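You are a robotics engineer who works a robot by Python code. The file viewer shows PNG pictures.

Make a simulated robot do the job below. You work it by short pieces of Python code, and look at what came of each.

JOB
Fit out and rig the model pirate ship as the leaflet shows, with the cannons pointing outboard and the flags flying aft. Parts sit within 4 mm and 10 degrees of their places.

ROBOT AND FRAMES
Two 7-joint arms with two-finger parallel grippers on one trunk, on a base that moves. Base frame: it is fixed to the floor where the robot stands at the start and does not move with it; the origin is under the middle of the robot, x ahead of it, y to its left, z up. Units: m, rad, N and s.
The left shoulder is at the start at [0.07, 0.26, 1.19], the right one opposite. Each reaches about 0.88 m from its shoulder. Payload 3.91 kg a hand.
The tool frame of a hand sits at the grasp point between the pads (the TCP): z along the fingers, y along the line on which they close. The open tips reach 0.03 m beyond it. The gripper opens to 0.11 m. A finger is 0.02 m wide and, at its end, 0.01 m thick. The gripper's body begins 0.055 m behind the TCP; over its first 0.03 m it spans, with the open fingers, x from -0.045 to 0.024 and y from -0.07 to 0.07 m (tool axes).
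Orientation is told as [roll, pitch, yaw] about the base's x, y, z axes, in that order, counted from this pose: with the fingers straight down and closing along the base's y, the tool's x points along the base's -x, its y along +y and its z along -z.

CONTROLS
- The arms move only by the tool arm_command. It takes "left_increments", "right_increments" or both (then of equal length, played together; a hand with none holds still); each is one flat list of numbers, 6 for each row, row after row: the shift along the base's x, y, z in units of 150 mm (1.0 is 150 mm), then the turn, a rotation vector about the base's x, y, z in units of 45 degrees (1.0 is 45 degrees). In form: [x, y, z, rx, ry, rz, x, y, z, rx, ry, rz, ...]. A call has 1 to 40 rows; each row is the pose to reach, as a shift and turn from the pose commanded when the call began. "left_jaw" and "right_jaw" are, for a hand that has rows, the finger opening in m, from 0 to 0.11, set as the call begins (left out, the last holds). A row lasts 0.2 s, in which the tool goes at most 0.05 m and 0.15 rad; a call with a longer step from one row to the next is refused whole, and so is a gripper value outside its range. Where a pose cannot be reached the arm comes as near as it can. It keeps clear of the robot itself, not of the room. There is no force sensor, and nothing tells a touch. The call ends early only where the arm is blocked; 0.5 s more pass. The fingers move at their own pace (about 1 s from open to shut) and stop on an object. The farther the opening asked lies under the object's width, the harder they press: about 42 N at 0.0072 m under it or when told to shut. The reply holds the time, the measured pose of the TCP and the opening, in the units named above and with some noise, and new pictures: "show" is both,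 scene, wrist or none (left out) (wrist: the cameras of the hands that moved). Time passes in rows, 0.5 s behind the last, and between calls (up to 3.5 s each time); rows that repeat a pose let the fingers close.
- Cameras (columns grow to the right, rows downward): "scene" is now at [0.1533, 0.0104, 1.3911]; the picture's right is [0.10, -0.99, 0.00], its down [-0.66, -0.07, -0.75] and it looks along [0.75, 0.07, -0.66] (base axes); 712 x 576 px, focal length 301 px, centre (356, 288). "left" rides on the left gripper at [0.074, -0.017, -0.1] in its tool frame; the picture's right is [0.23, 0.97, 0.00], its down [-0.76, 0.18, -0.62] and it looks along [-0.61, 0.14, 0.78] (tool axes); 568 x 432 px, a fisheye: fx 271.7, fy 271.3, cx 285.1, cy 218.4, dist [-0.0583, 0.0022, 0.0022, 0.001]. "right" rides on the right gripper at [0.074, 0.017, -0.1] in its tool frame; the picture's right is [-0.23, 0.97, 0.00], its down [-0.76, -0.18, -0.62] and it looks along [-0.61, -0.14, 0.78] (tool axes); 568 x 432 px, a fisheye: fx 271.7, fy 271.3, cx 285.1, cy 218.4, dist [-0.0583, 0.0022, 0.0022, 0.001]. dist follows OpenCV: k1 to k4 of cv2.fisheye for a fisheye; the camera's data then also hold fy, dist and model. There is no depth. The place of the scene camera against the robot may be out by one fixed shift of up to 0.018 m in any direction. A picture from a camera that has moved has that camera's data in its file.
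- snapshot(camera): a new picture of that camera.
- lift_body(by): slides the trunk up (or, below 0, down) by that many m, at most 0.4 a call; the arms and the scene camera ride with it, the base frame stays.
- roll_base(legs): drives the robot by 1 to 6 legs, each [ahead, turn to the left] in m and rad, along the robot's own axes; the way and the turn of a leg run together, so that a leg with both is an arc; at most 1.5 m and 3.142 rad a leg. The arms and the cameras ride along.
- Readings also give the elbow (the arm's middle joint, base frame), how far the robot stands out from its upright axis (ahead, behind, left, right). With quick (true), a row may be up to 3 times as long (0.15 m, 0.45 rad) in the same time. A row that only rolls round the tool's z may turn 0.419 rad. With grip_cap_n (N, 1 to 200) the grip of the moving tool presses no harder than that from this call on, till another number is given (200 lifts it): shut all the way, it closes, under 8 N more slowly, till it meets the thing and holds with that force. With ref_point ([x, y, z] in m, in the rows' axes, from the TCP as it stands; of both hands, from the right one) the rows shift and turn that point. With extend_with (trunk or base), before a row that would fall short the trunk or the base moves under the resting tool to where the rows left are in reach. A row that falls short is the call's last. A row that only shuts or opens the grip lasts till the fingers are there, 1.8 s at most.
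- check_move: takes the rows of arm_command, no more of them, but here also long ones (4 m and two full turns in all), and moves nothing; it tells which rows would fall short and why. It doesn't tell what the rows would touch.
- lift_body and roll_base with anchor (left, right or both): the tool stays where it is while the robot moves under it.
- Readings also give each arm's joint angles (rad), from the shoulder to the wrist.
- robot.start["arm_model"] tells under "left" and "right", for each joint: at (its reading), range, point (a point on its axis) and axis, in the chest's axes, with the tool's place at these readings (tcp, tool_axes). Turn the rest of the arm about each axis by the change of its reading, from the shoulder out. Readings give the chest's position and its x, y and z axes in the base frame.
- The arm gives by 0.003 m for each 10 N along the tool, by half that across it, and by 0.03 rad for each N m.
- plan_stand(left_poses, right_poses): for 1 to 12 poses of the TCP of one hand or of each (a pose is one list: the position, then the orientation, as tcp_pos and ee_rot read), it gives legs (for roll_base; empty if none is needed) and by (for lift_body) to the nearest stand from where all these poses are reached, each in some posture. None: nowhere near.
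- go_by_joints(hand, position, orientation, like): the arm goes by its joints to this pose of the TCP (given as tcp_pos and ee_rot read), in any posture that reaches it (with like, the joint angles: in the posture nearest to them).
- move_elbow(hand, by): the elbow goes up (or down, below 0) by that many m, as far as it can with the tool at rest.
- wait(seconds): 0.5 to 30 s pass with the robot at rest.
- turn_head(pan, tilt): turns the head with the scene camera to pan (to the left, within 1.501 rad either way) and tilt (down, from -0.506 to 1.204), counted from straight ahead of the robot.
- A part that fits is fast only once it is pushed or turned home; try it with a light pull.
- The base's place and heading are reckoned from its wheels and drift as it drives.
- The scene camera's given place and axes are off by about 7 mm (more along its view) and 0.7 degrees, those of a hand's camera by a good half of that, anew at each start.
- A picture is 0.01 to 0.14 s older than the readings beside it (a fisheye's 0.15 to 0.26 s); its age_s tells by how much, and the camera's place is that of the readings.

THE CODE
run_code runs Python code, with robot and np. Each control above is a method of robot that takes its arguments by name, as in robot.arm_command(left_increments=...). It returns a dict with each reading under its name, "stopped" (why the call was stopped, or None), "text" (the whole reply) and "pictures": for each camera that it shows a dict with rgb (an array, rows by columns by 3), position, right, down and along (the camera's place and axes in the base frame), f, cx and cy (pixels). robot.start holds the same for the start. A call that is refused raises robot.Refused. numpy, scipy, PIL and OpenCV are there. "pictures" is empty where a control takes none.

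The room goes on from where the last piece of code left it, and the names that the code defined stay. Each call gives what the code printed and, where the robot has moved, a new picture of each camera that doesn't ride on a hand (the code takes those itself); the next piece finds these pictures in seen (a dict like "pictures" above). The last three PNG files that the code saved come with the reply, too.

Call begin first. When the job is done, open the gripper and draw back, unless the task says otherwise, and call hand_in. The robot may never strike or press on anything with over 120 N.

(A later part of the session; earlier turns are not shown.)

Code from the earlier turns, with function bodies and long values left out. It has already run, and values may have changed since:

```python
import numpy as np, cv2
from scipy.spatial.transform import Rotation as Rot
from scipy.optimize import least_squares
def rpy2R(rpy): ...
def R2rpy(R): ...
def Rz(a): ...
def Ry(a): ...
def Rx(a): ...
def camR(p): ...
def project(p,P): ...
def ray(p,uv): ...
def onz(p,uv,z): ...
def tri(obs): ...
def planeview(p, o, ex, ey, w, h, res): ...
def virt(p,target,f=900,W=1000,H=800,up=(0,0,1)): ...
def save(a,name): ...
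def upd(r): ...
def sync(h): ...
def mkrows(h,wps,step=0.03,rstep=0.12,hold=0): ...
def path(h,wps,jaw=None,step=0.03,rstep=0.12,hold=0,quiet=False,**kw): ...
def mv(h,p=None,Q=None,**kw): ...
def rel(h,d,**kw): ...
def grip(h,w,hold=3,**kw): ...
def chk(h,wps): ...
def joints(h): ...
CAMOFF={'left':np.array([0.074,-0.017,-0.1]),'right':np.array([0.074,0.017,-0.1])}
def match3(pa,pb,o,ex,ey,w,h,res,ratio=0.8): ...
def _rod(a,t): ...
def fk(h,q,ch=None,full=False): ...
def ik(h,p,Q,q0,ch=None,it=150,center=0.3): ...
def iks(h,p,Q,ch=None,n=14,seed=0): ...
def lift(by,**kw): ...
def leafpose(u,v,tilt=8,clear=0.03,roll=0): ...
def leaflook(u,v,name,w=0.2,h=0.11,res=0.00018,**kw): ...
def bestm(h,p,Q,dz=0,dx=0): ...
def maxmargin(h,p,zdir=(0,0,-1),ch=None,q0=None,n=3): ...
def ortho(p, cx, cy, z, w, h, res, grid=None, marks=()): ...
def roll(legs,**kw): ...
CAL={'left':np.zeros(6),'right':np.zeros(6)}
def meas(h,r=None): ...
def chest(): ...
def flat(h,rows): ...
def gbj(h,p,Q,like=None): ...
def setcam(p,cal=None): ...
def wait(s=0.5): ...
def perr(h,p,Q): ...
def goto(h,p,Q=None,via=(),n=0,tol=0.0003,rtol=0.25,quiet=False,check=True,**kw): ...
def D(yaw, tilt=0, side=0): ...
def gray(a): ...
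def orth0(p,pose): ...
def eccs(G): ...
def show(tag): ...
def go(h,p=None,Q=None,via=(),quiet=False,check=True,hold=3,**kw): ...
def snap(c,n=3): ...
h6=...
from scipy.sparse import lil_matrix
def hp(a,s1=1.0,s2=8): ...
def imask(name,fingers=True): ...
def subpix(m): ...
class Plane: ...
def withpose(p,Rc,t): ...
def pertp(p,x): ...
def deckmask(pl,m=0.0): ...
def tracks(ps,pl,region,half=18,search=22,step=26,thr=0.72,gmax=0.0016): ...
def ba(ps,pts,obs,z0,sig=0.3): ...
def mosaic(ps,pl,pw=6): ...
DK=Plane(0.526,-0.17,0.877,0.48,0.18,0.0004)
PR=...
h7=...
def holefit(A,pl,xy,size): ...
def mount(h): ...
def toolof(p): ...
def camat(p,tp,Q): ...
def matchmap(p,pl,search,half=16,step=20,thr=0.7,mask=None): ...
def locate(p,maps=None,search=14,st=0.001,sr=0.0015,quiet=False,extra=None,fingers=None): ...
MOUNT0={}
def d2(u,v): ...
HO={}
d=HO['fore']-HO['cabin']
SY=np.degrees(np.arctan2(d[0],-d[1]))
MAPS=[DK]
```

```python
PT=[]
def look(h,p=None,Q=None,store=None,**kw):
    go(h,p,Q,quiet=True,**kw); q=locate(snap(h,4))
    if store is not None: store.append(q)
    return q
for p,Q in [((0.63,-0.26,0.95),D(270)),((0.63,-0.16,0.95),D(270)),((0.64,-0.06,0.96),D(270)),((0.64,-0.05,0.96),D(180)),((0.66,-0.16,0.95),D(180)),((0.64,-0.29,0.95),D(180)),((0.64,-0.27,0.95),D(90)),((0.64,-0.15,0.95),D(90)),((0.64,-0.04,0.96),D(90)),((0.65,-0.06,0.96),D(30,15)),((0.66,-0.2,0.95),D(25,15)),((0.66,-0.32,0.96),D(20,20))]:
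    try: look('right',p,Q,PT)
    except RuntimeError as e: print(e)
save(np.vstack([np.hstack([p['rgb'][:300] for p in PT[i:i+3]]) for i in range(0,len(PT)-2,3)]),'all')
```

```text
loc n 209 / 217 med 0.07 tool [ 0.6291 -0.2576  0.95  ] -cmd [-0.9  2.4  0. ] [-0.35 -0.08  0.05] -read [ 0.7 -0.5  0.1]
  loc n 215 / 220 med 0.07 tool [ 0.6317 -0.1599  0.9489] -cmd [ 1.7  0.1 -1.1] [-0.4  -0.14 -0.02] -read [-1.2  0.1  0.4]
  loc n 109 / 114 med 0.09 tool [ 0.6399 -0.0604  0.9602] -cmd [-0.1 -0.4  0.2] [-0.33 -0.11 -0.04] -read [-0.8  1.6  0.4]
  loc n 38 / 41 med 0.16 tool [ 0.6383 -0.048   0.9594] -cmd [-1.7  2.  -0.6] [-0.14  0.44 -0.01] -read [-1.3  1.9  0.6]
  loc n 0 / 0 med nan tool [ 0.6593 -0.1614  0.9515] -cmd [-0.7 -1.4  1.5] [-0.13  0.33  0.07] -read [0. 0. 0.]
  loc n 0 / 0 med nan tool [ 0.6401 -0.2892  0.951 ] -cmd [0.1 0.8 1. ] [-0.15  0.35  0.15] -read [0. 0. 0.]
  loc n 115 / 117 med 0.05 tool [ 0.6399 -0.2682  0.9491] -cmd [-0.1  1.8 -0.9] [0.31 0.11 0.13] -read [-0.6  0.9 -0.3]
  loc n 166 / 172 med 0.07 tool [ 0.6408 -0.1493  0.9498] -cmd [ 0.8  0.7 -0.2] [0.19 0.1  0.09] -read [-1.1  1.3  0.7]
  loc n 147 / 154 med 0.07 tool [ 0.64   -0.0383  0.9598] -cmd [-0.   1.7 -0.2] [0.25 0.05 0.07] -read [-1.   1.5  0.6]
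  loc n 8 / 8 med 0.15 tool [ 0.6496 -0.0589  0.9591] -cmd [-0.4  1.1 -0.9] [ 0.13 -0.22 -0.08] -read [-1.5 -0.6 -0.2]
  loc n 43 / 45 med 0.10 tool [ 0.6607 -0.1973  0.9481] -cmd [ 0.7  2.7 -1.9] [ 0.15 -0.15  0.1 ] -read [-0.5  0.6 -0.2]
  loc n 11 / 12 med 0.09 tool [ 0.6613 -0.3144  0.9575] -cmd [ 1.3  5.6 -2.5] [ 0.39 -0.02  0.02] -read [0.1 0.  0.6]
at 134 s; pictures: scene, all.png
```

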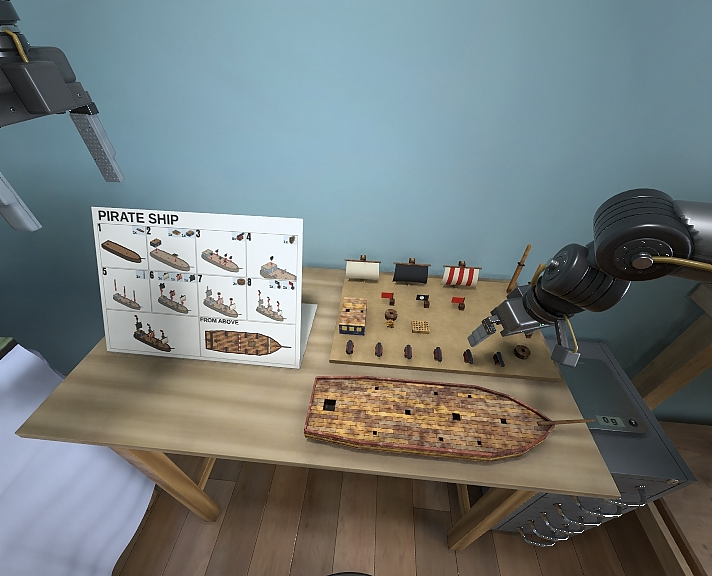

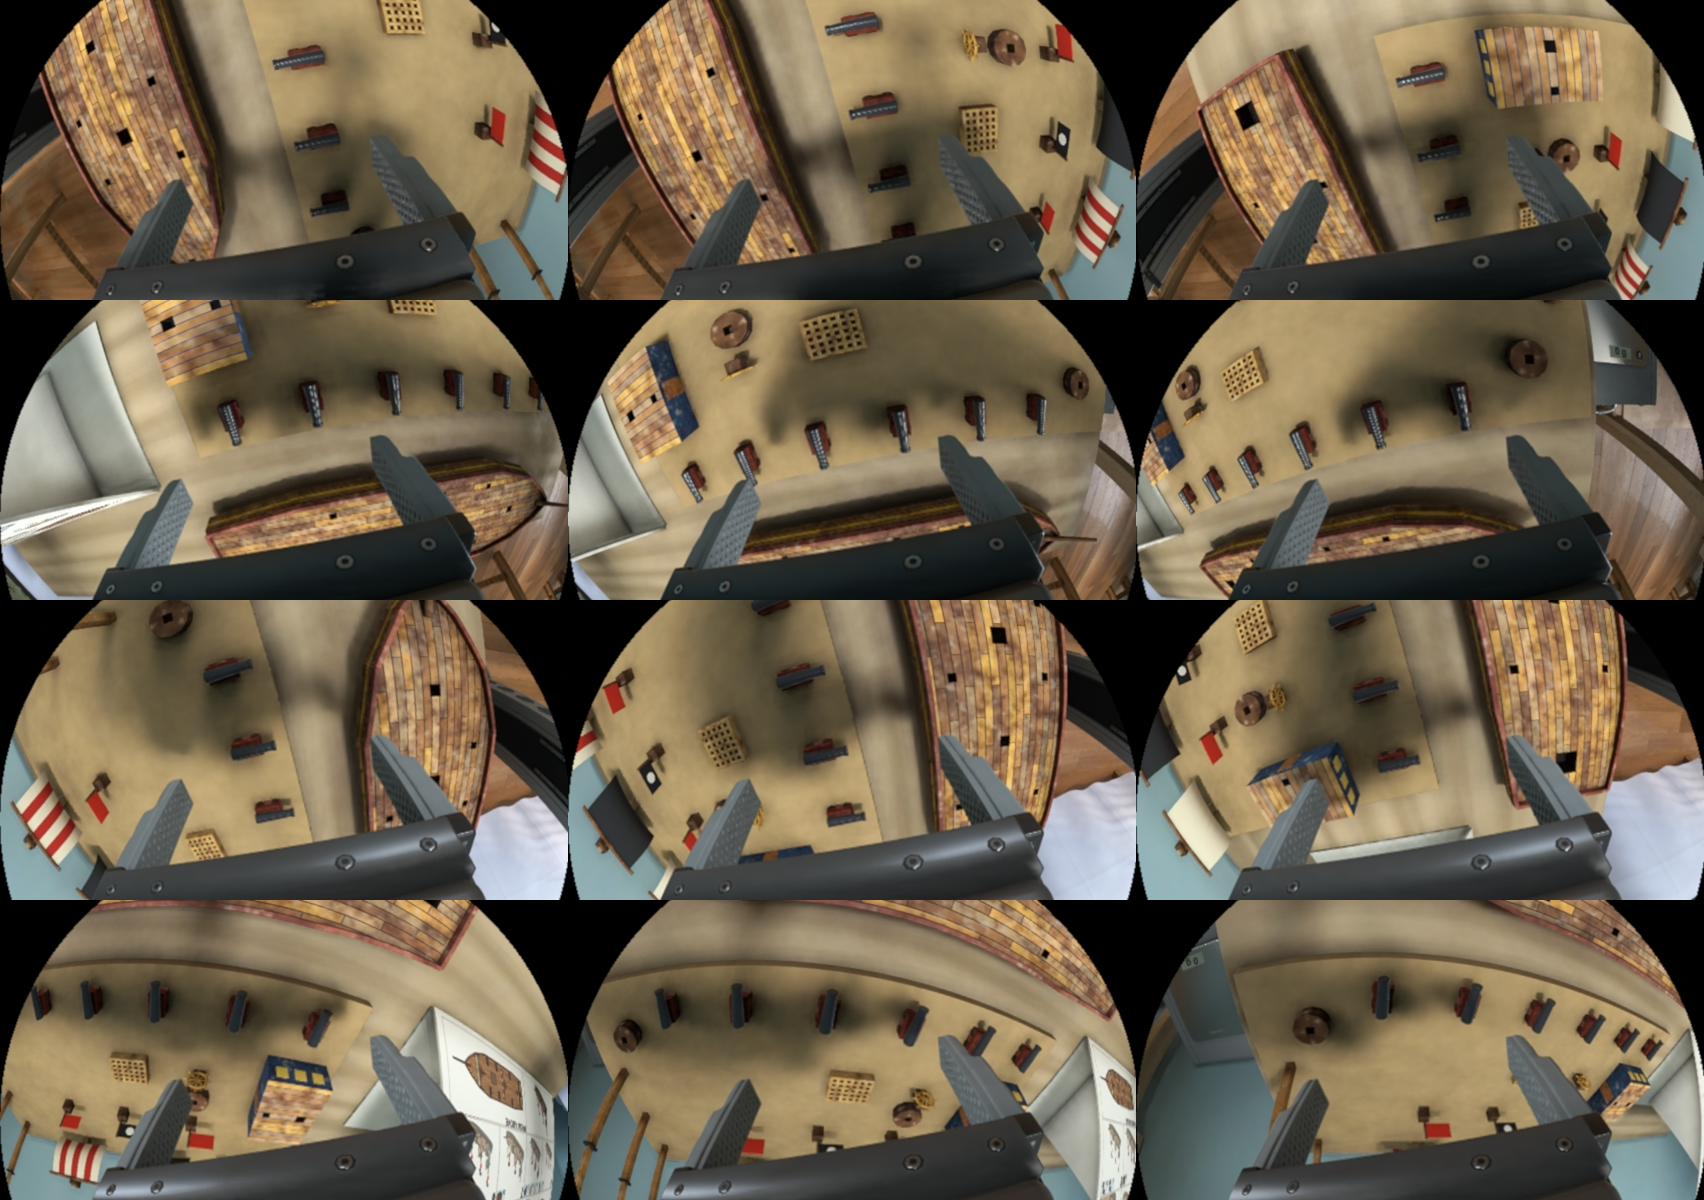

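```python
def sweep(ps,cx,cy,w,h,zs,res=0.0004,s2=8):
    out=[]
    for z in zs:
        pl=Plane(cx,cy,z,w,h,res); G=[]
        for p in ps:
            A,M,g=pl.view(p)
            if M.min()>0 and g.mean()<0.0016:
                x=hp(A,1.0,s2).ravel(); x-=x.mean(); G.append(x/np.linalg.norm(x))
        if len(G)<2: out.append((z,-1,len(G))); continue
        G=np.array(G); C=G@G.T; out.append((z,(C.sum()-len(G))/(len(G)*(len(G)-1)),len(G)))
    out=np.array(out); i=out[:,1].argmax(); return out[i],out
good=[p for p in PT+PR if p.get('ninl',100)>30]
print('tray',sweep(good,0.70,-0.24,0.05,0.04,np.arange(0.84,0.875,0.0005),s2=16)[0])
print('tray',sweep(good,0.65,-0.24,0.03,0.03,np.arange(0.84,0.875,0.0005),s2=16)[0])
print('cabin',sweep(good,0.75,-0.02,0.04,0.05,np.arange(0.87,0.91,0.0005))[0])
print('hatch',sweep(good,0.735,-0.175,0.026,0.022,np.arange(0.85,0.89,0.0005))[0])
print('table',sweep(good,0.605,-0.2,0.1,0.02,np.arange(0.83,0.86,0.0005),s2=16)[0])
save(ortho(PT[2],0.72,-0.05,0.885,0.2,0.22,0.00025,0.02),'a')
save(ortho(PT[1],0.72,-0.15,0.868,0.22,0.22,0.00025,0.02),'b')
```

```text
tray [0.8585 0.5334 8.    ]
tray [0.865  0.7379 9.    ]
cabin [ 0.87   -0.0483  2.    ]
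hatch [0.8675 0.9167 7.    ]
table [0.8515 0.7194 7.    ]
at 134 s; pictures: a.png, b.png
```

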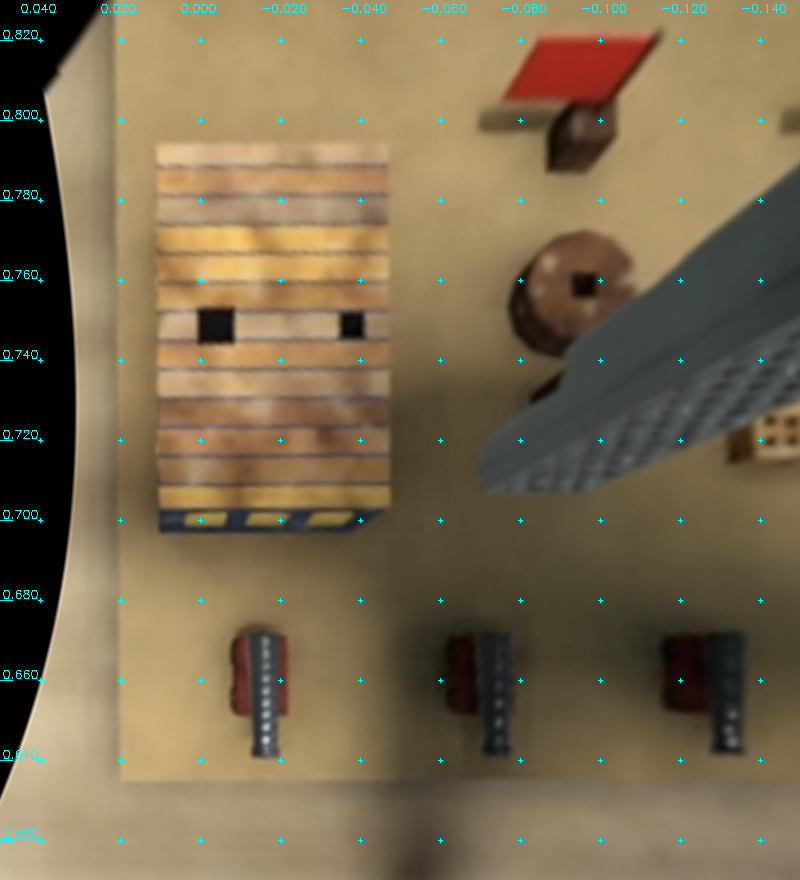

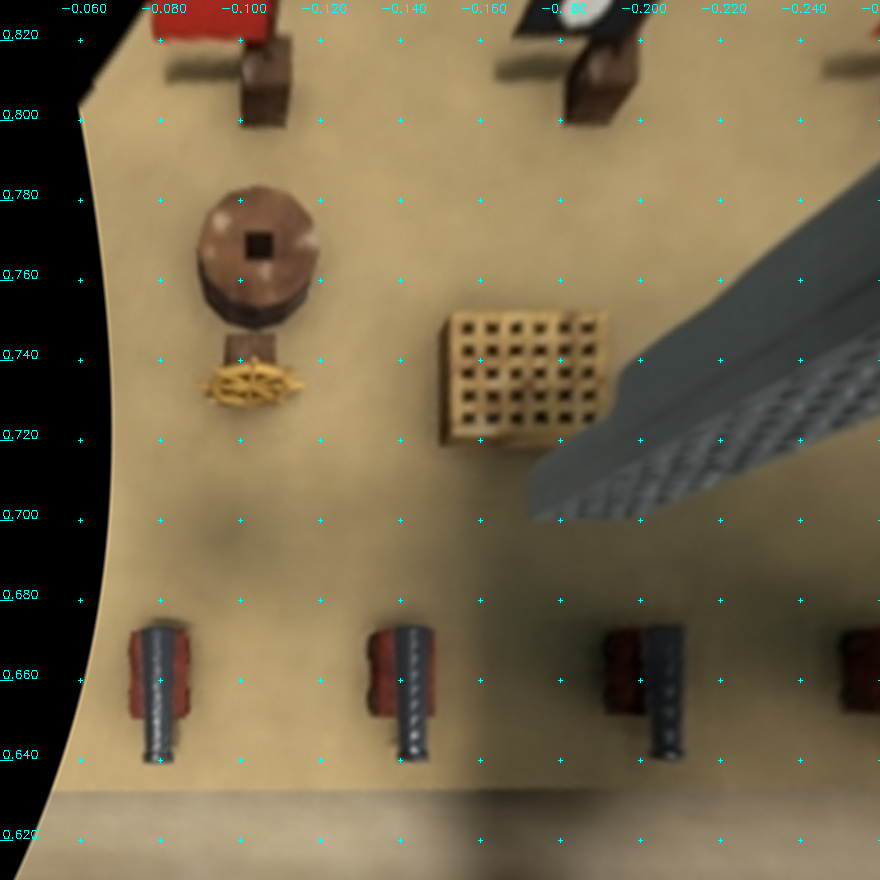

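```python
h8=r'''
def zoomv(p,X,half=0.025,N=400,up=None):
    X=np.array(X,float); d=X-p['position']; dist=np.linalg.norm(d)
    if up is None: up=(0,0,1) if abs(d[2])/dist<0.97 else (1,0,0)
    v=virt(p,X,f=N/2/half*dist,W=N,H=N,up=up); v['src']=p; return v
def draw(v,segs=(),pts=(),col=(0,255,0),gain=None):
    A=v['rgb'].astype(float)
    if gain is None: gain=min(2.5,225/max(np.percentile(A.max(-1),97),1))
    A=(255*np.clip(A*gain/255,0,1)**0.8).astype(np.uint8)
    for a,b in segs:
        q=project(v,np.array([a,b]))*16; cv2.line(A,tuple(int(round(x)) for x in q[0]),tuple(int(round(x)) for x in q[1]),col,1,cv2.LINE_AA,4)
    for a in pts:
        q=project(v,np.array(a)); cv2.drawMarker(A,(int(round(q[0])),int(round(q[1]))),(0,255,255),cv2.MARKER_CROSS,9,1)
    return A
def tiles(ims,n=4):
    ims=list(ims)
    while len(ims)%n and len(ims)>n: ims.append(np.zeros_like(ims[0]))
    return np.vstack([np.hstack(ims[i:i+n]) for i in range(0,len(ims),n)])
def sees(p,X,fingers=True):
    u,v=np.round(project(p,np.array(X,float))).astype(int)
    return 12<=u<556 and 12<=v<420 and imask(p['name'],fingers)[v-10:v+11,u-10:u+11].min()>0
def best(ps,X,n=8):
    return sorted([p for p in ps if sees(p,X)],key=lambda p:np.linalg.norm(p['position']-X))[:n]
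def boxe(c,s,R=np.eye(3),cam=None):
    c=np.array(c,float); s=np.array(s,float)/2; out=[]
    for a in range(3):
        b,d=[i for i in range(3) if i!=a]
        for sb in(-1,1):
            for sd in(-1,1):
                m=c+R[:,b]*sb*s[b]+R[:,d]*sd*s[d]
                if cam is None or (cam-m)@R[:,b]*sb>0 or (cam-m)@R[:,d]*sd>0: out.append((m-R[:,a]*s[a],m+R[:,a]*s[a]))
    return out
def showz(ps,X,half=0.025,N=400,model=None,pts=(),n=4,name='z'):
    vs=[zoomv(p,X,half,N) for p in ps]; ims=[]
    for i,v in enumerate(vs):
        A=draw(v,model(v['position']) if model else (),pts); d=v['position']-np.array(X)
        cv2.putText(A,'%d az%.0f el%.0f'%(i,np.degrees(np.arctan2(d[1],d[0])),np.degrees(np.arctan2(d[2],np.hypot(d[0],d[1])))),(3,14),0,0.45,(255,255,0),1); ims.append(A)
    save(tiles(ims,n),name); return vs
'''
open('h8.py','w').write(h8); exec(h8)
X=np.array([0.659,-0.14,0.866]); V1=showz(best(PT+PR,X),X,0.025,name='a',pts=[X])
X=np.array([0.737,-0.102,0.868]); V2=showz(best(PT+PR,X),X,0.03,name='b',pts=[X])
X=np.array([0.748,-0.018,0.88]); V3=showz(best(PT+PR,X),X,0.065,name='c',pts=[X])
```

```text
at 134 s; pictures: a.png, b.png, c.png
```

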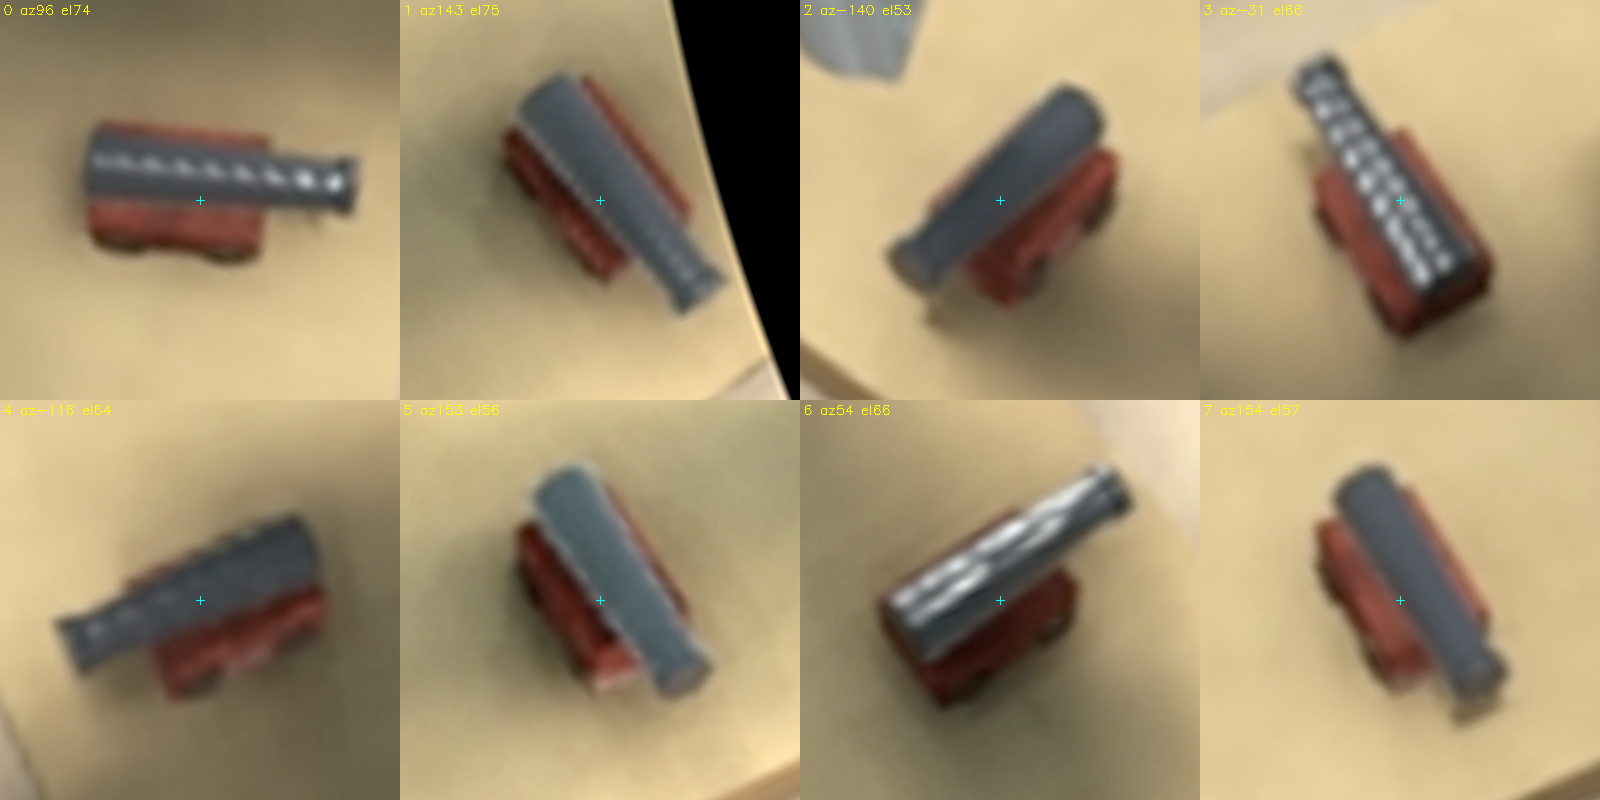

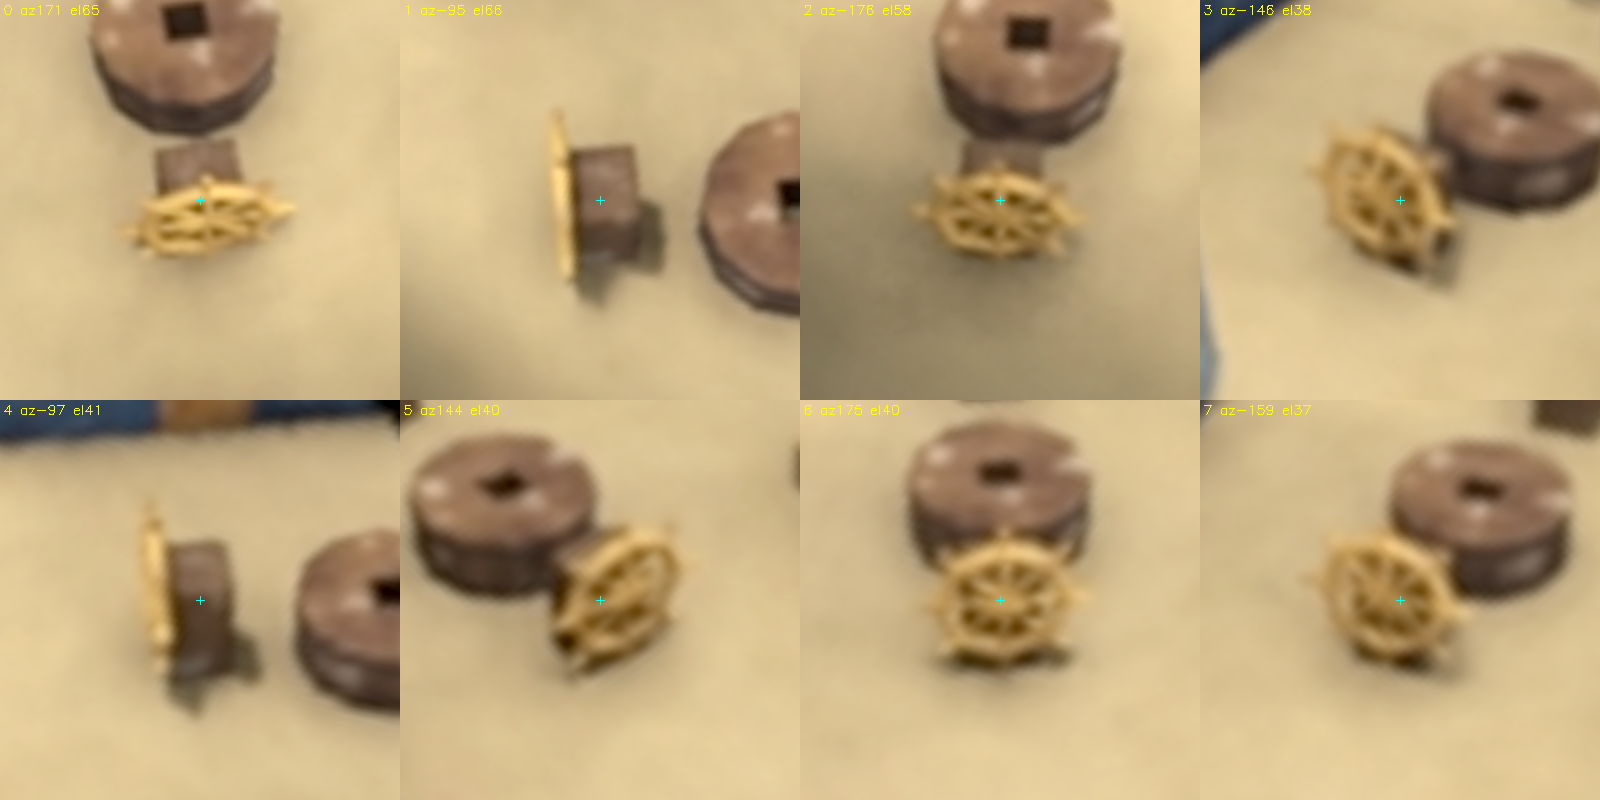

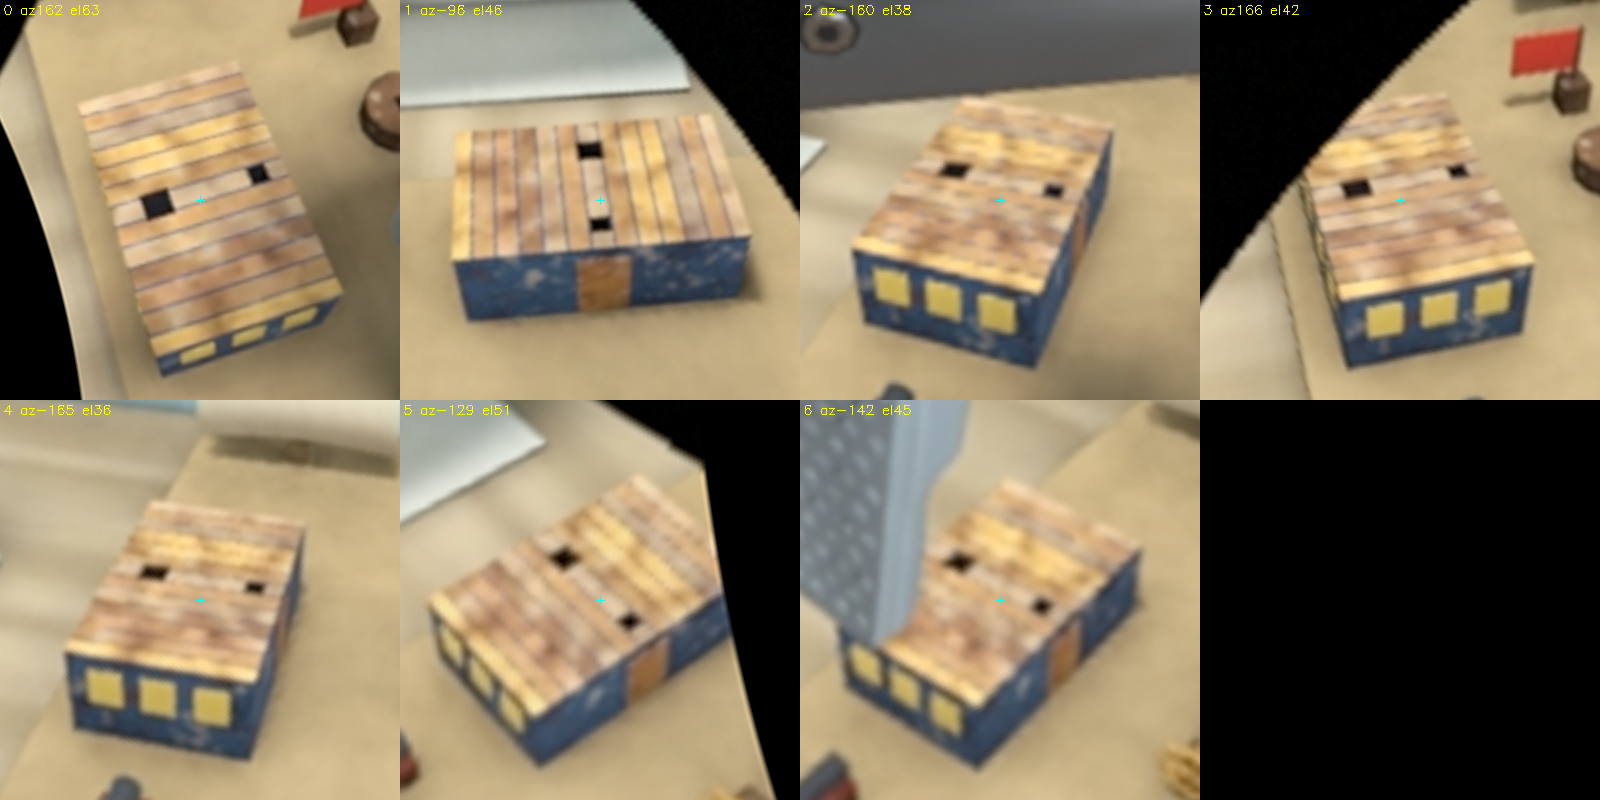

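```python
h9=r'''
from scipy.ndimage import map_coordinates
def edgeobs(p,segs,rng,mask=None,sp=2.0,thr=6):
    if '_f' not in p: p['_f']=np.sqrt(p['rgb'].astype(np.float32)/255)*255
    I=p['_f']; mask=imask(p['name'],p.get('w',0.11)>0.1) if mask is None else mask; out=[]; ts=np.arange(-rng-1,rng+1.01,0.25)
    for k,(a,b) in enumerate(segs):
        ua,ub=project(p,np.array([a,b])); n=int(np.linalg.norm(ua-ub)/sp)
        if n<1: continue
        for s in (np.arange(n)+0.5)/n:
            if min(s,1-s)*n*sp<0.9: continue
            X=a+(b-a)*s; u,u2=project(p,np.array([X,X+(b-a)*0.01])); t=(u2-u)/np.linalg.norm(u2-u); nn=np.array([-t[1],t[0]])
            if not(5<u[0]<562 and 5<u[1]<426) or mask[int(u[1]),int(u[0])]==0: continue
            Q=(u+ts[:,None]*nn)[None]+np.array([-.7,0,.7])[:,None,None]*t
            v=cv2.remap(I,Q[...,0].astype(np.float32),Q[...,1].astype(np.float32),cv2.INTER_CUBIC).mean(0)
            g=np.linalg.norm(v[4:]-v[:-4],axis=1); tt=ts[2:-2]; gw=g*np.exp(-0.5*(tt/(rng*1.2))**2); j=gw.argmax()
            while 0<j<len(g)-1 and max(g[j-1],g[j+1])>g[j]: j+=1 if g[j+1]>g[j-1] else -1
            if j<1 or j>len(g)-2 or g[j]<thr: continue
            jj=np.arange(max(0,j-4),min(len(g),j+5)); w=np.maximum(g[jj]-0.6*g[j],0); d=(tt[jj]*w).sum()/w.sum()
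            out.append((k,s,*(u+d*nn),*nn,min(1,g[j]/30)))
    return np.array(out).reshape(-1,7)
def fitedges(ps,model,x0,sig=None,rngs=(3,2,1.2),masks=None,quiet=False):
    # model(x,cam,xref) -> segments; the visibility must be decided with xref
    x0=np.array(x0,float); x=x0.copy(); sig=np.full(len(x),0.01) if sig is None else np.array(sig,float)
    for rg in rngs:
        xr=x.copy(); O=[edgeobs(p,model(x,p['position'],xr),rg,None if masks is None else masks[i]) for i,p in enumerate(ps)]
        def f(x):
            r=[]
            for p,o in zip(ps,O):
                if not len(o): continue
                S=np.array(model(x,p['position'],xr))[o[:,0].astype(int)]; u=project(p,S[:,0]+(S[:,1]-S[:,0])*o[:,1:2])
                e=((u-o[:,2:4])*o[:,4:6]).sum(1)/(0.2*rg); r.append(np.sign(e)*np.sqrt(np.log1p(e*e))*o[:,6])
            return np.r_[np.concatenate(r),(x-x0)/sig]
        s=least_squares(f,x,x_scale=np.minimum(sig,1e-3*np.where(sig>0.1,1e3,1))); x=s.x
    if not quiet: print('  fit n',sum(len(o) for o in O),'rms %.2f'%np.sqrt(np.mean(s.fun**2)),x,'sd',np.round(np.sqrt(np.diag(np.linalg.inv(s.jac.T@s.jac)))*1e3,2))
    return x
def boxv(c,s,R,cam,cr,sr,Rr,skip=None):
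    c=np.array(c,float); s=np.array(s,float)/2; cr=np.array(cr,float); sr=np.array(sr,float)/2; out=[]
    for a in range(3):
        b,d=[i for i in range(3) if i!=a]
        for sb in(-1,1):
            for sd in(-1,1):
                m=c+R[:,b]*sb*s[b]+R[:,d]*sd*s[d]; mr=cr+Rr[:,b]*sb*sr[b]+Rr[:,d]*sd*sr[d]; w=(cam-mr)/np.linalg.norm(cam-mr)
                if skip and skip(a,sb,sd): continue
                if w@Rr[:,b]*sb>0.05 or w@Rr[:,d]*sd>0.05: out.append((m-R[:,a]*s[a],m+R[:,a]*s[a]))
    return out
def boxm(x,cam,xr):
    # x,y,zbottom,ztop,sx,sy,yaw(deg)
    f=lambda x:((x[0],x[1],(x[2]+x[3])/2),(x[4],x[5],x[3]-x[2]),Rz(x[6]))
    return boxv(*f(x),cam,*f(xr))
'''
open('h9.py','w').write(h9); exec(h9)
X=np.array([0.748,-0.018,0.88]); ps=best(good,X)
xc=fitedges(ps,boxm,[0.748,-0.018,0.858,0.887,0.09,0.057,0],[.01]*6+[3],rngs=(4,3,2,1.2))
showz(ps[:4],X,0.065,model=lambda c:boxm(xc,c,xc),name='a')
X=np.array([0.734,-0.172,0.865]); ps=best(good,X)
xh=fitedges(ps,boxm,[0.734,-0.172,0.858,0.868,0.032,0.038,0],[.01]*6+[3],rngs=(3,2,1.2))
showz(ps,X,0.03,model=lambda c:boxm(xh,c,xh),name='b')
X=np.array([0.66,-0.14,0.865]); ps=best(good,X)
xk=fitedges(ps,boxm,[0.661,-0.141,0.858,0.868,0.022,0.014,0],[.01]*6+[3],rngs=(2,1.5,1.2))
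showz(ps,X,0.025,model=lambda c:boxm(xk,c,xk),name='c')
```

```text
fit n 764 rms 0.77 [ 0.7467 -0.0172  0.8586  0.889   0.0892  0.0557  0.3631] sd [ 0.05  0.03  0.07  0.06  0.08  0.05 42.47]
  fit n 646 rms 0.74 [ 0.7356 -0.1706  0.8587  0.8672  0.0282  0.0358  0.2431] sd [ 0.06  0.03  0.09  0.08  0.06  0.06 97.73]
  fit n 421 rms 0.99 [ 0.6616 -0.1414  0.8586  0.8684  0.0213  0.0138  0.1454] sd [  0.04   0.02   0.12   0.09   0.07   0.05 180.44]
at 134 s; pictures: a.png, b.png, c.png
```

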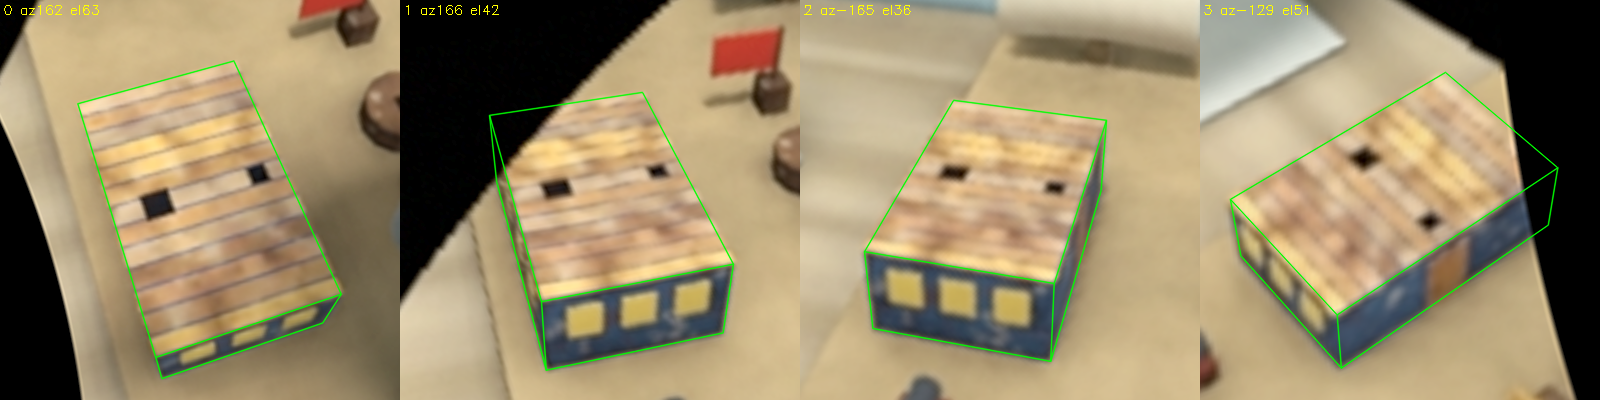

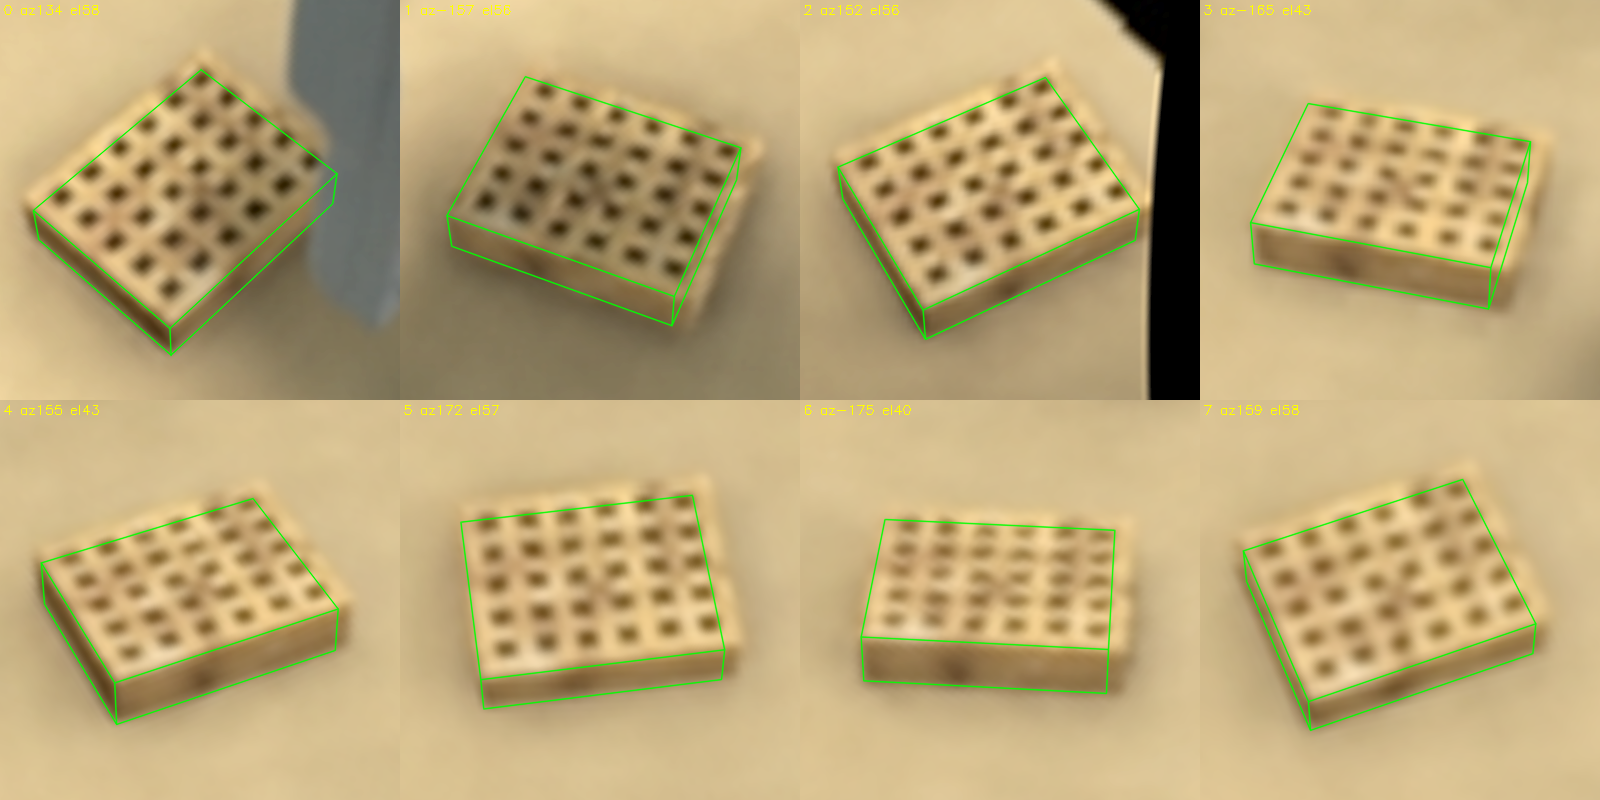

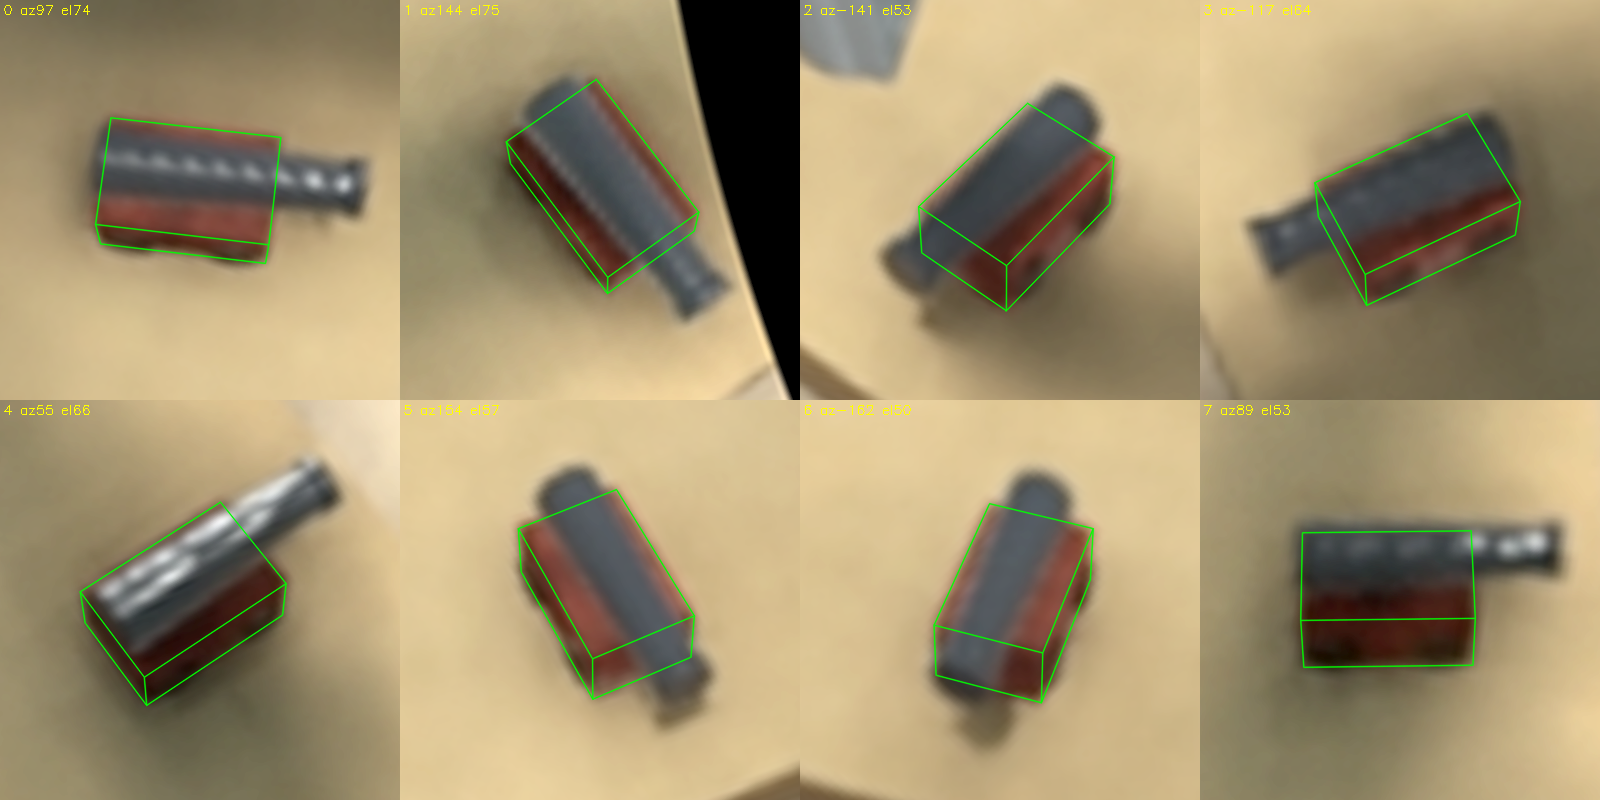

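```python
go('right',(0.60,-0.42,1.15),D(180),via=[((0.62,-0.32,1.1),D(60,10))])
PL=[]
go('left',(0.53,0.02,1.2),D(-90),via=[((0.55,0.05,1.27),None)])
for p,Q in [((0.53,-0.03,1.03),D(-90)),((0.53,-0.07,0.96),D(-90,10)),((0.55,-0.06,0.97),D(-135)),((0.53,-0.07,0.96),D(-180)),((0.54,-0.05,1.04),D(-180,-10,10)),((0.53,-0.07,0.97),D(-225)),((0.53,-0.05,0.96),D(-270)),((0.53,-0.07,1.03),D(-270,-12,-8))]:
    try:
        go('left',p,Q); PL.append(snap('left',4))
    except RuntimeError as e: print(e)
MOUNT0['left']=(Rot.from_matrix([p['tool'][1].T@p['nom'][0] for p in PL]).mean().as_matrix(),CAMOFF['left'])
print(np.mean([p['tool'][1].T@(p['nom'][1]-p['tool'][0]) for p in PL],0))
for it in range(2):
    PL=[locate(p,search=36 if it==0 else 10,st=0.01 if it==0 else 0.002,sr=0.02 if it==0 else 0.004) for p in PL]
    c=np.array([np.r_[Rot.from_matrix(p['nom'][0].T@camR(p)).as_rotvec(),p['nom'][0].T@(p['position']-p['nom'][1])] for p in PL]); CAL['left']=np.median(c,0); print(c*1e3)
CAL['left']=c.mean(0); print(mount('left'))
```

```text
right -> [ 0.6  -0.42  1.15] err [ 0.7 -2.  -0.1] [ 0.12  0.46 -0.18] w 0.1099 q [ 2.5   0.62 -2.36  1.76 -1.3   0.68 -0.63]
left -> [0.53 0.02 1.2 ] err [-0.6  2.1 -3.1] [ 0.   -0.11  0.17] w 0.1102 q [ 2.52  0.23 -1.97  1.89 -1.11  0.82  1.68]
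left -> [ 0.53 -0.03  1.03] err [-0.4 -0.9 -0.9] [ 0.06 -0.06  0.17] w 0.1102 q [ 2.18  0.07 -2.01  1.99 -0.97  0.41  1.91]
left -> [ 0.53 -0.07  0.96] err [0.8 1.7 0.5] [0.2  0.11 0.04] w 0.1102 q [ 2.    0.07 -2.04  1.97 -0.85  0.18  1.9 ]
left -> [ 0.55 -0.06  0.97] err [-0.1  2.3 -1.4] [-0.08 -0.    0.08] w 0.1102 q [ 2.1  -0.06 -2.14  1.87 -0.86  0.34  1.11]
left -> [ 0.53 -0.07  0.96] err [-0.1  0.8 -1.5] [0.17 0.06 0.16] w 0.1102 q [ 2.14 -0.12 -2.21  1.91 -0.74  0.33  0.42]
left -> [ 0.54 -0.05  1.04] err [ 0.1  1.  -0.8] [ 0.14 -0.31  0.02] w 0.1102 q [ 2.31  0.08 -2.13  2.11 -0.7   0.18  0.42]
left -> [ 0.53 -0.07  0.97] err [-0.6 -0.2 -1.7] [-0.   -0.24 -0.05] w 0.1102 q [ 2.16 -0.12 -2.2   1.92 -0.74  0.34 -0.37]
left -> [ 0.53 -0.05  0.96] err [-0.5 -0.3 -3.4] [-0.06 -0.06 -0.03] w 0.1102 q [ 2.14 -0.08 -2.23  1.96 -0.73  0.29 -1.17]
left -> [ 0.53 -0.07  1.03] err [-1.1  1.4 -2.8] [-0.15 -0.08 -0.07] w 0.1102 q [ 2.26  0.06 -2.1   2.1  -0.69  0.15 -1.09]
[ 0.0732 -0.0173 -0.1004]
  loc n 305 / 321 med 0.14 tool [ 0.5289 -0.0289  1.0254] -cmd [-1.1  1.1 -4.6] [0.11 0.21 0.26] -read [-1.6  1.1 -3.5]
  loc n 311 / 323 med 0.12 tool [ 0.5302 -0.0674  0.9566] -cmd [ 0.2  2.6 -3.4] [0.2  0.3  0.13] -read [-1.7  2.7 -4.3]
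  loc n 277 / 284 med 0.09 tool [ 0.5492 -0.0585  0.9654] -cmd [-0.8  1.5 -4.6] [0.19 0.19 0.29] -read [ 0.6  0.7 -2.9]
  loc n 346 / 354 med 0.09 tool [ 0.5302 -0.0699  0.9555] -cmd [ 0.2  0.1 -4.5] [0.58 0.18 0.15] -read [ 0.  -2.6 -2.8]
  loc n 343 / 362 med 0.14 tool [ 0.5408 -0.0497  1.0368] -cmd [ 0.8  0.3 -3.2] [ 0.41 -0.23  0.04] -read [ 0.8 -2.7 -2.9]
  loc n 397 / 397 med 0.08 tool [ 0.5296 -0.0719  0.9662] -cmd [-0.4 -1.9 -3.8] [ 0.13 -0.23  0.2 ] -read [-0.6 -2.6 -2.5]
  loc n 210 / 220 med 0.09 tool [ 0.5274 -0.0526  0.9543] -cmd [-2.6 -2.6 -5.7] [-0.04 -0.22 -0.09] -read [-3.  -4.3 -2.9]
  loc n 327 / 335 med 0.07 tool [ 0.5269 -0.0705  1.0254] -cmd [-3.1 -0.5 -4.6] [-0.15 -0.36  0.25] -read [-3.  -3.8 -2.9]
[[ 1.9834 -2.0169 -4.2492 -1.2715 -3.2843  1.8748]
 [-0.2206 -0.3311 -4.1186 -0.9112 -5.2842  0.6381]
 [ 0.6288 -0.7039 -6.1614  0.1207 -2.5039  1.7373]
 [ 0.1175 -5.5763 -2.5055  2.5514 -1.3084  2.5224]
 [ 0.1203 -4.0499 -4.9162  2.1017 -1.9257  2.7894]
 [-1.1406 -0.2305 -5.5171  2.4955 -2.2219  1.4724]
 [ 1.3219 -2.9877 -1.1076  3.8845 -4.6088  0.0939]
 [ 1.1086 -3.0035 -4.8262  4.0965 -3.7356  1.1229]]
  loc n 305 / 321 med 0.14 tool [ 0.5273 -0.0306  1.0284] -cmd [-2.7 -0.6 -1.6] [ 0.15 -0.05  0.14] -read [-3.5 -0.7 -0.5]
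  loc n 311 / 323 med 0.12 tool [ 0.5286 -0.0686  0.96  ] -cmd [-1.4  1.4 -0. ] [0.24 0.02 0.07] -read [-3.7  1.5 -1. ]
  loc n 278 / 284 med 0.09 tool [ 0.5469 -0.0585  0.9685] -cmd [-3.1  1.5 -1.5] [ 0.02 -0.03  0.17] -read [-2.   0.8  0.1]
  loc n 345 / 353 med 0.09 tool [ 0.5285 -0.0683  0.9586] -cmd [-1.5  1.7 -1.4] [0.3  0.14 0.04] -read [-1.7 -0.7  0.3]
  loc n 343 / 361 med 0.14 tool [ 0.5386 -0.0476  1.0392] -cmd [-1.4  2.4 -0.8] [ 0.16 -0.29 -0.11] -read [-1.4 -0.2 -0.6]
  loc n 397 / 397 med 0.08 tool [ 0.5295 -0.0695  0.9693] -cmd [-0.5  0.5 -0.7] [-0.09 -0.07  0.09] -read [-0.5  0.1  0.5]
  loc n 210 / 220 med 0.09 tool [ 0.5291 -0.0509  0.9574] -cmd [-0.9 -0.9 -2.6] [-0.08  0.04 -0.2 ] -read [-1.  -2.6  0.1]
  loc n 327 / 335 med 0.07 tool [ 0.5281 -0.0681  1.0282] -cmd [-1.9  1.9 -1.8] [-0.18 -0.11  0.07] -read [-1.4 -1.4 -0.1]
[[ 1.9955 -2.1704 -4.3468 -1.2243 -3.2839  1.8816]
 [-0.1923 -0.3864 -4.1687 -0.8981 -5.2788  0.6389]
 [ 0.6122 -0.7395 -6.1777  0.1292 -2.5072  1.7364]
 [ 0.0438 -5.534  -2.5021  2.5436 -1.324   2.5251]
 [ 0.0633 -3.9672 -4.9026  2.0777 -1.9434  2.7935]
 [-1.1068 -0.2508 -5.5307  2.4997 -2.2147  1.4731]
 [ 1.3162 -3.0246 -1.1303  3.8924 -4.6099  0.0929]
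 [ 1.0514 -2.7961 -4.7288  4.037  -3.7522  1.1244]]
(array([[ 0.2285, -0.7609, -0.6073],
       [ 0.9735,  0.1812,  0.1392],
       [ 0.0041, -0.623 ,  0.7822]]), array([ 0.0758, -0.0157, -0.0969]))
at 157 s; pictures: scene
```

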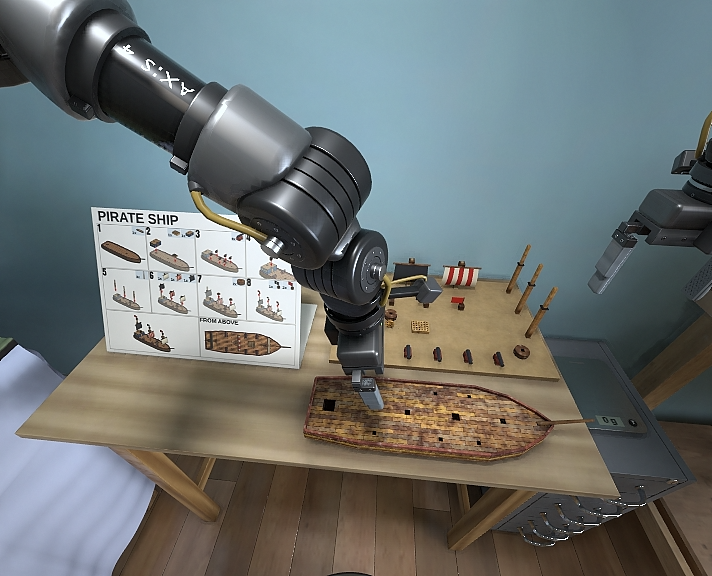

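```python
A=np.vstack([np.c_[p['nom'][0],np.eye(3)[:,:2]] for p in PL]); b=np.concatenate([p['position']-p['nom'][1] for p in PL])
s=np.linalg.lstsq(A,b,rcond=None)[0]; print(s*1e3,(A@s-b).std()*1e3); CAL['left'][3:]=s[:3]; print(mount('left'))
go('left',(0.53,0.0,1.03),D(-90),via=[((0.53,-0.04,1.03),D(-180))])
go('left',(0.50,0.03,0.95),D(-90,45),via=[((0.50,0.03,1.0),D(-90,30))])
go('right',(0.525,-0.17,0.94),D(180),via=[((0.53,-0.2,1.05),None)])
FR=[];FL=[]
for w in [0.11,0.06,0.03,0.014]:
    grip('right',w,hold=5,quiet=True); FR.append(locate(snap('right',4))); FL.append(locate(snap('left',4)))
save(np.hstack([FR[2]['rgb'],FL[2]['rgb']]),'all')
def fingers(tp,Q,w,cam=None,L=0.02):
    s=[]
    for sg in(-1,1): s+=boxe(tp+Q@np.array([0,sg*(w/2+0.005),0.03-L/2]),(0.02,0.01,L),Q,cam)
    return s
ims=[]
for P in (FR,FL):
    for p,pr in zip(P,FR):
        tp,Q=pr['true']; v=zoomv(p,tp+Q@np.array([0,0,0.02]),max(0.035,pr['w']*0.65),400); ims.append(draw(v,fingers(tp,Q,pr['w'],p['position'])))
save(tiles(ims),'a'); print([p['w'] for p in FR])
```

```text
[ 1.5085 -3.9667  0.9012 -2.3654 -0.8298] 0.5492947608896174
(array([[ 0.2285, -0.7609, -0.6073],
       [ 0.9735,  0.1812,  0.1392],
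       [ 0.0041, -0.623 ,  0.7822]]), array([ 0.0768, -0.0161, -0.0968]))
left -> [0.53 0.   1.03] err [-0.3  1.2 -2.2] [0.   0.   0.12] w 0.1102 q [ 2.15  0.16 -1.97  2.05 -1.04  0.38  1.87]
left -> [0.5  0.03 0.95] err [ 0.3  0.  -2.1] [ 0.08  0.2  -0.2 ] w 0.1102 q [ 1.67  0.8  -1.95  2.28 -0.51 -0.02  1.38]
right -> [ 0.525 -0.17   0.94 ] err [0.1 1.7 0.9] [-0.17  0.17  0.28] w 0.1099 q [ 1.99  0.17 -2.1   2.09 -0.98  0.15  0.28]
  loc n 353 / 361 med 0.09 tool [ 0.5242 -0.1687  0.9382] -cmd [-0.8  1.3 -1.8] [-0.05  0.25  0.29] -read [-0.4 -0.5  0.1]
  loc n 36 / 43 med 0.12 tool [0.4981 0.0323 0.9484] -cmd [-1.9  2.3 -1.6] [ 0.13  0.14 -0.27] -read [-2.2  1.  -0.6]
  loc n 386 / 401 med 0.09 tool [ 0.5245 -0.1685  0.938 ] -cmd [-0.5  1.5 -2. ] [-0.08  0.23  0.3 ] -read [-0.5 -0.4  0.1]
  loc n 35 / 42 med 0.11 tool [0.498  0.0322 0.9483] -cmd [-2.   2.2 -1.7] [ 0.13  0.13 -0.26] -read [-2.2  1.  -0.7]
  loc n 387 / 414 med 0.09 tool [ 0.5236 -0.1685  0.9378] -cmd [-1.4  1.5 -2.2] [-0.08  0.21  0.31] -read [-0.6 -0.4  0.1]
  loc n 37 / 43 med 0.12 tool [0.498  0.0322 0.9483] -cmd [-2.   2.2 -1.7] [ 0.13  0.13 -0.26] -read [-2.2  1.  -0.7]
  loc n 396 / 413 med 0.10 tool [ 0.5238 -0.1684  0.9377] -cmd [-1.2  1.6 -2.3] [-0.09  0.24  0.31] -read [-0.5 -0.3  0.1]
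  loc n 36 / 43 med 0.13 tool [0.498  0.0322 0.9484] -cmd [-2.   2.2 -1.6] [ 0.14  0.13 -0.26] -read [-2.2  0.9 -0.6]
[0.1099, 0.0599, 0.0297, 0.0137]
at 176 s; pictures: scene, all.png, a.png
```

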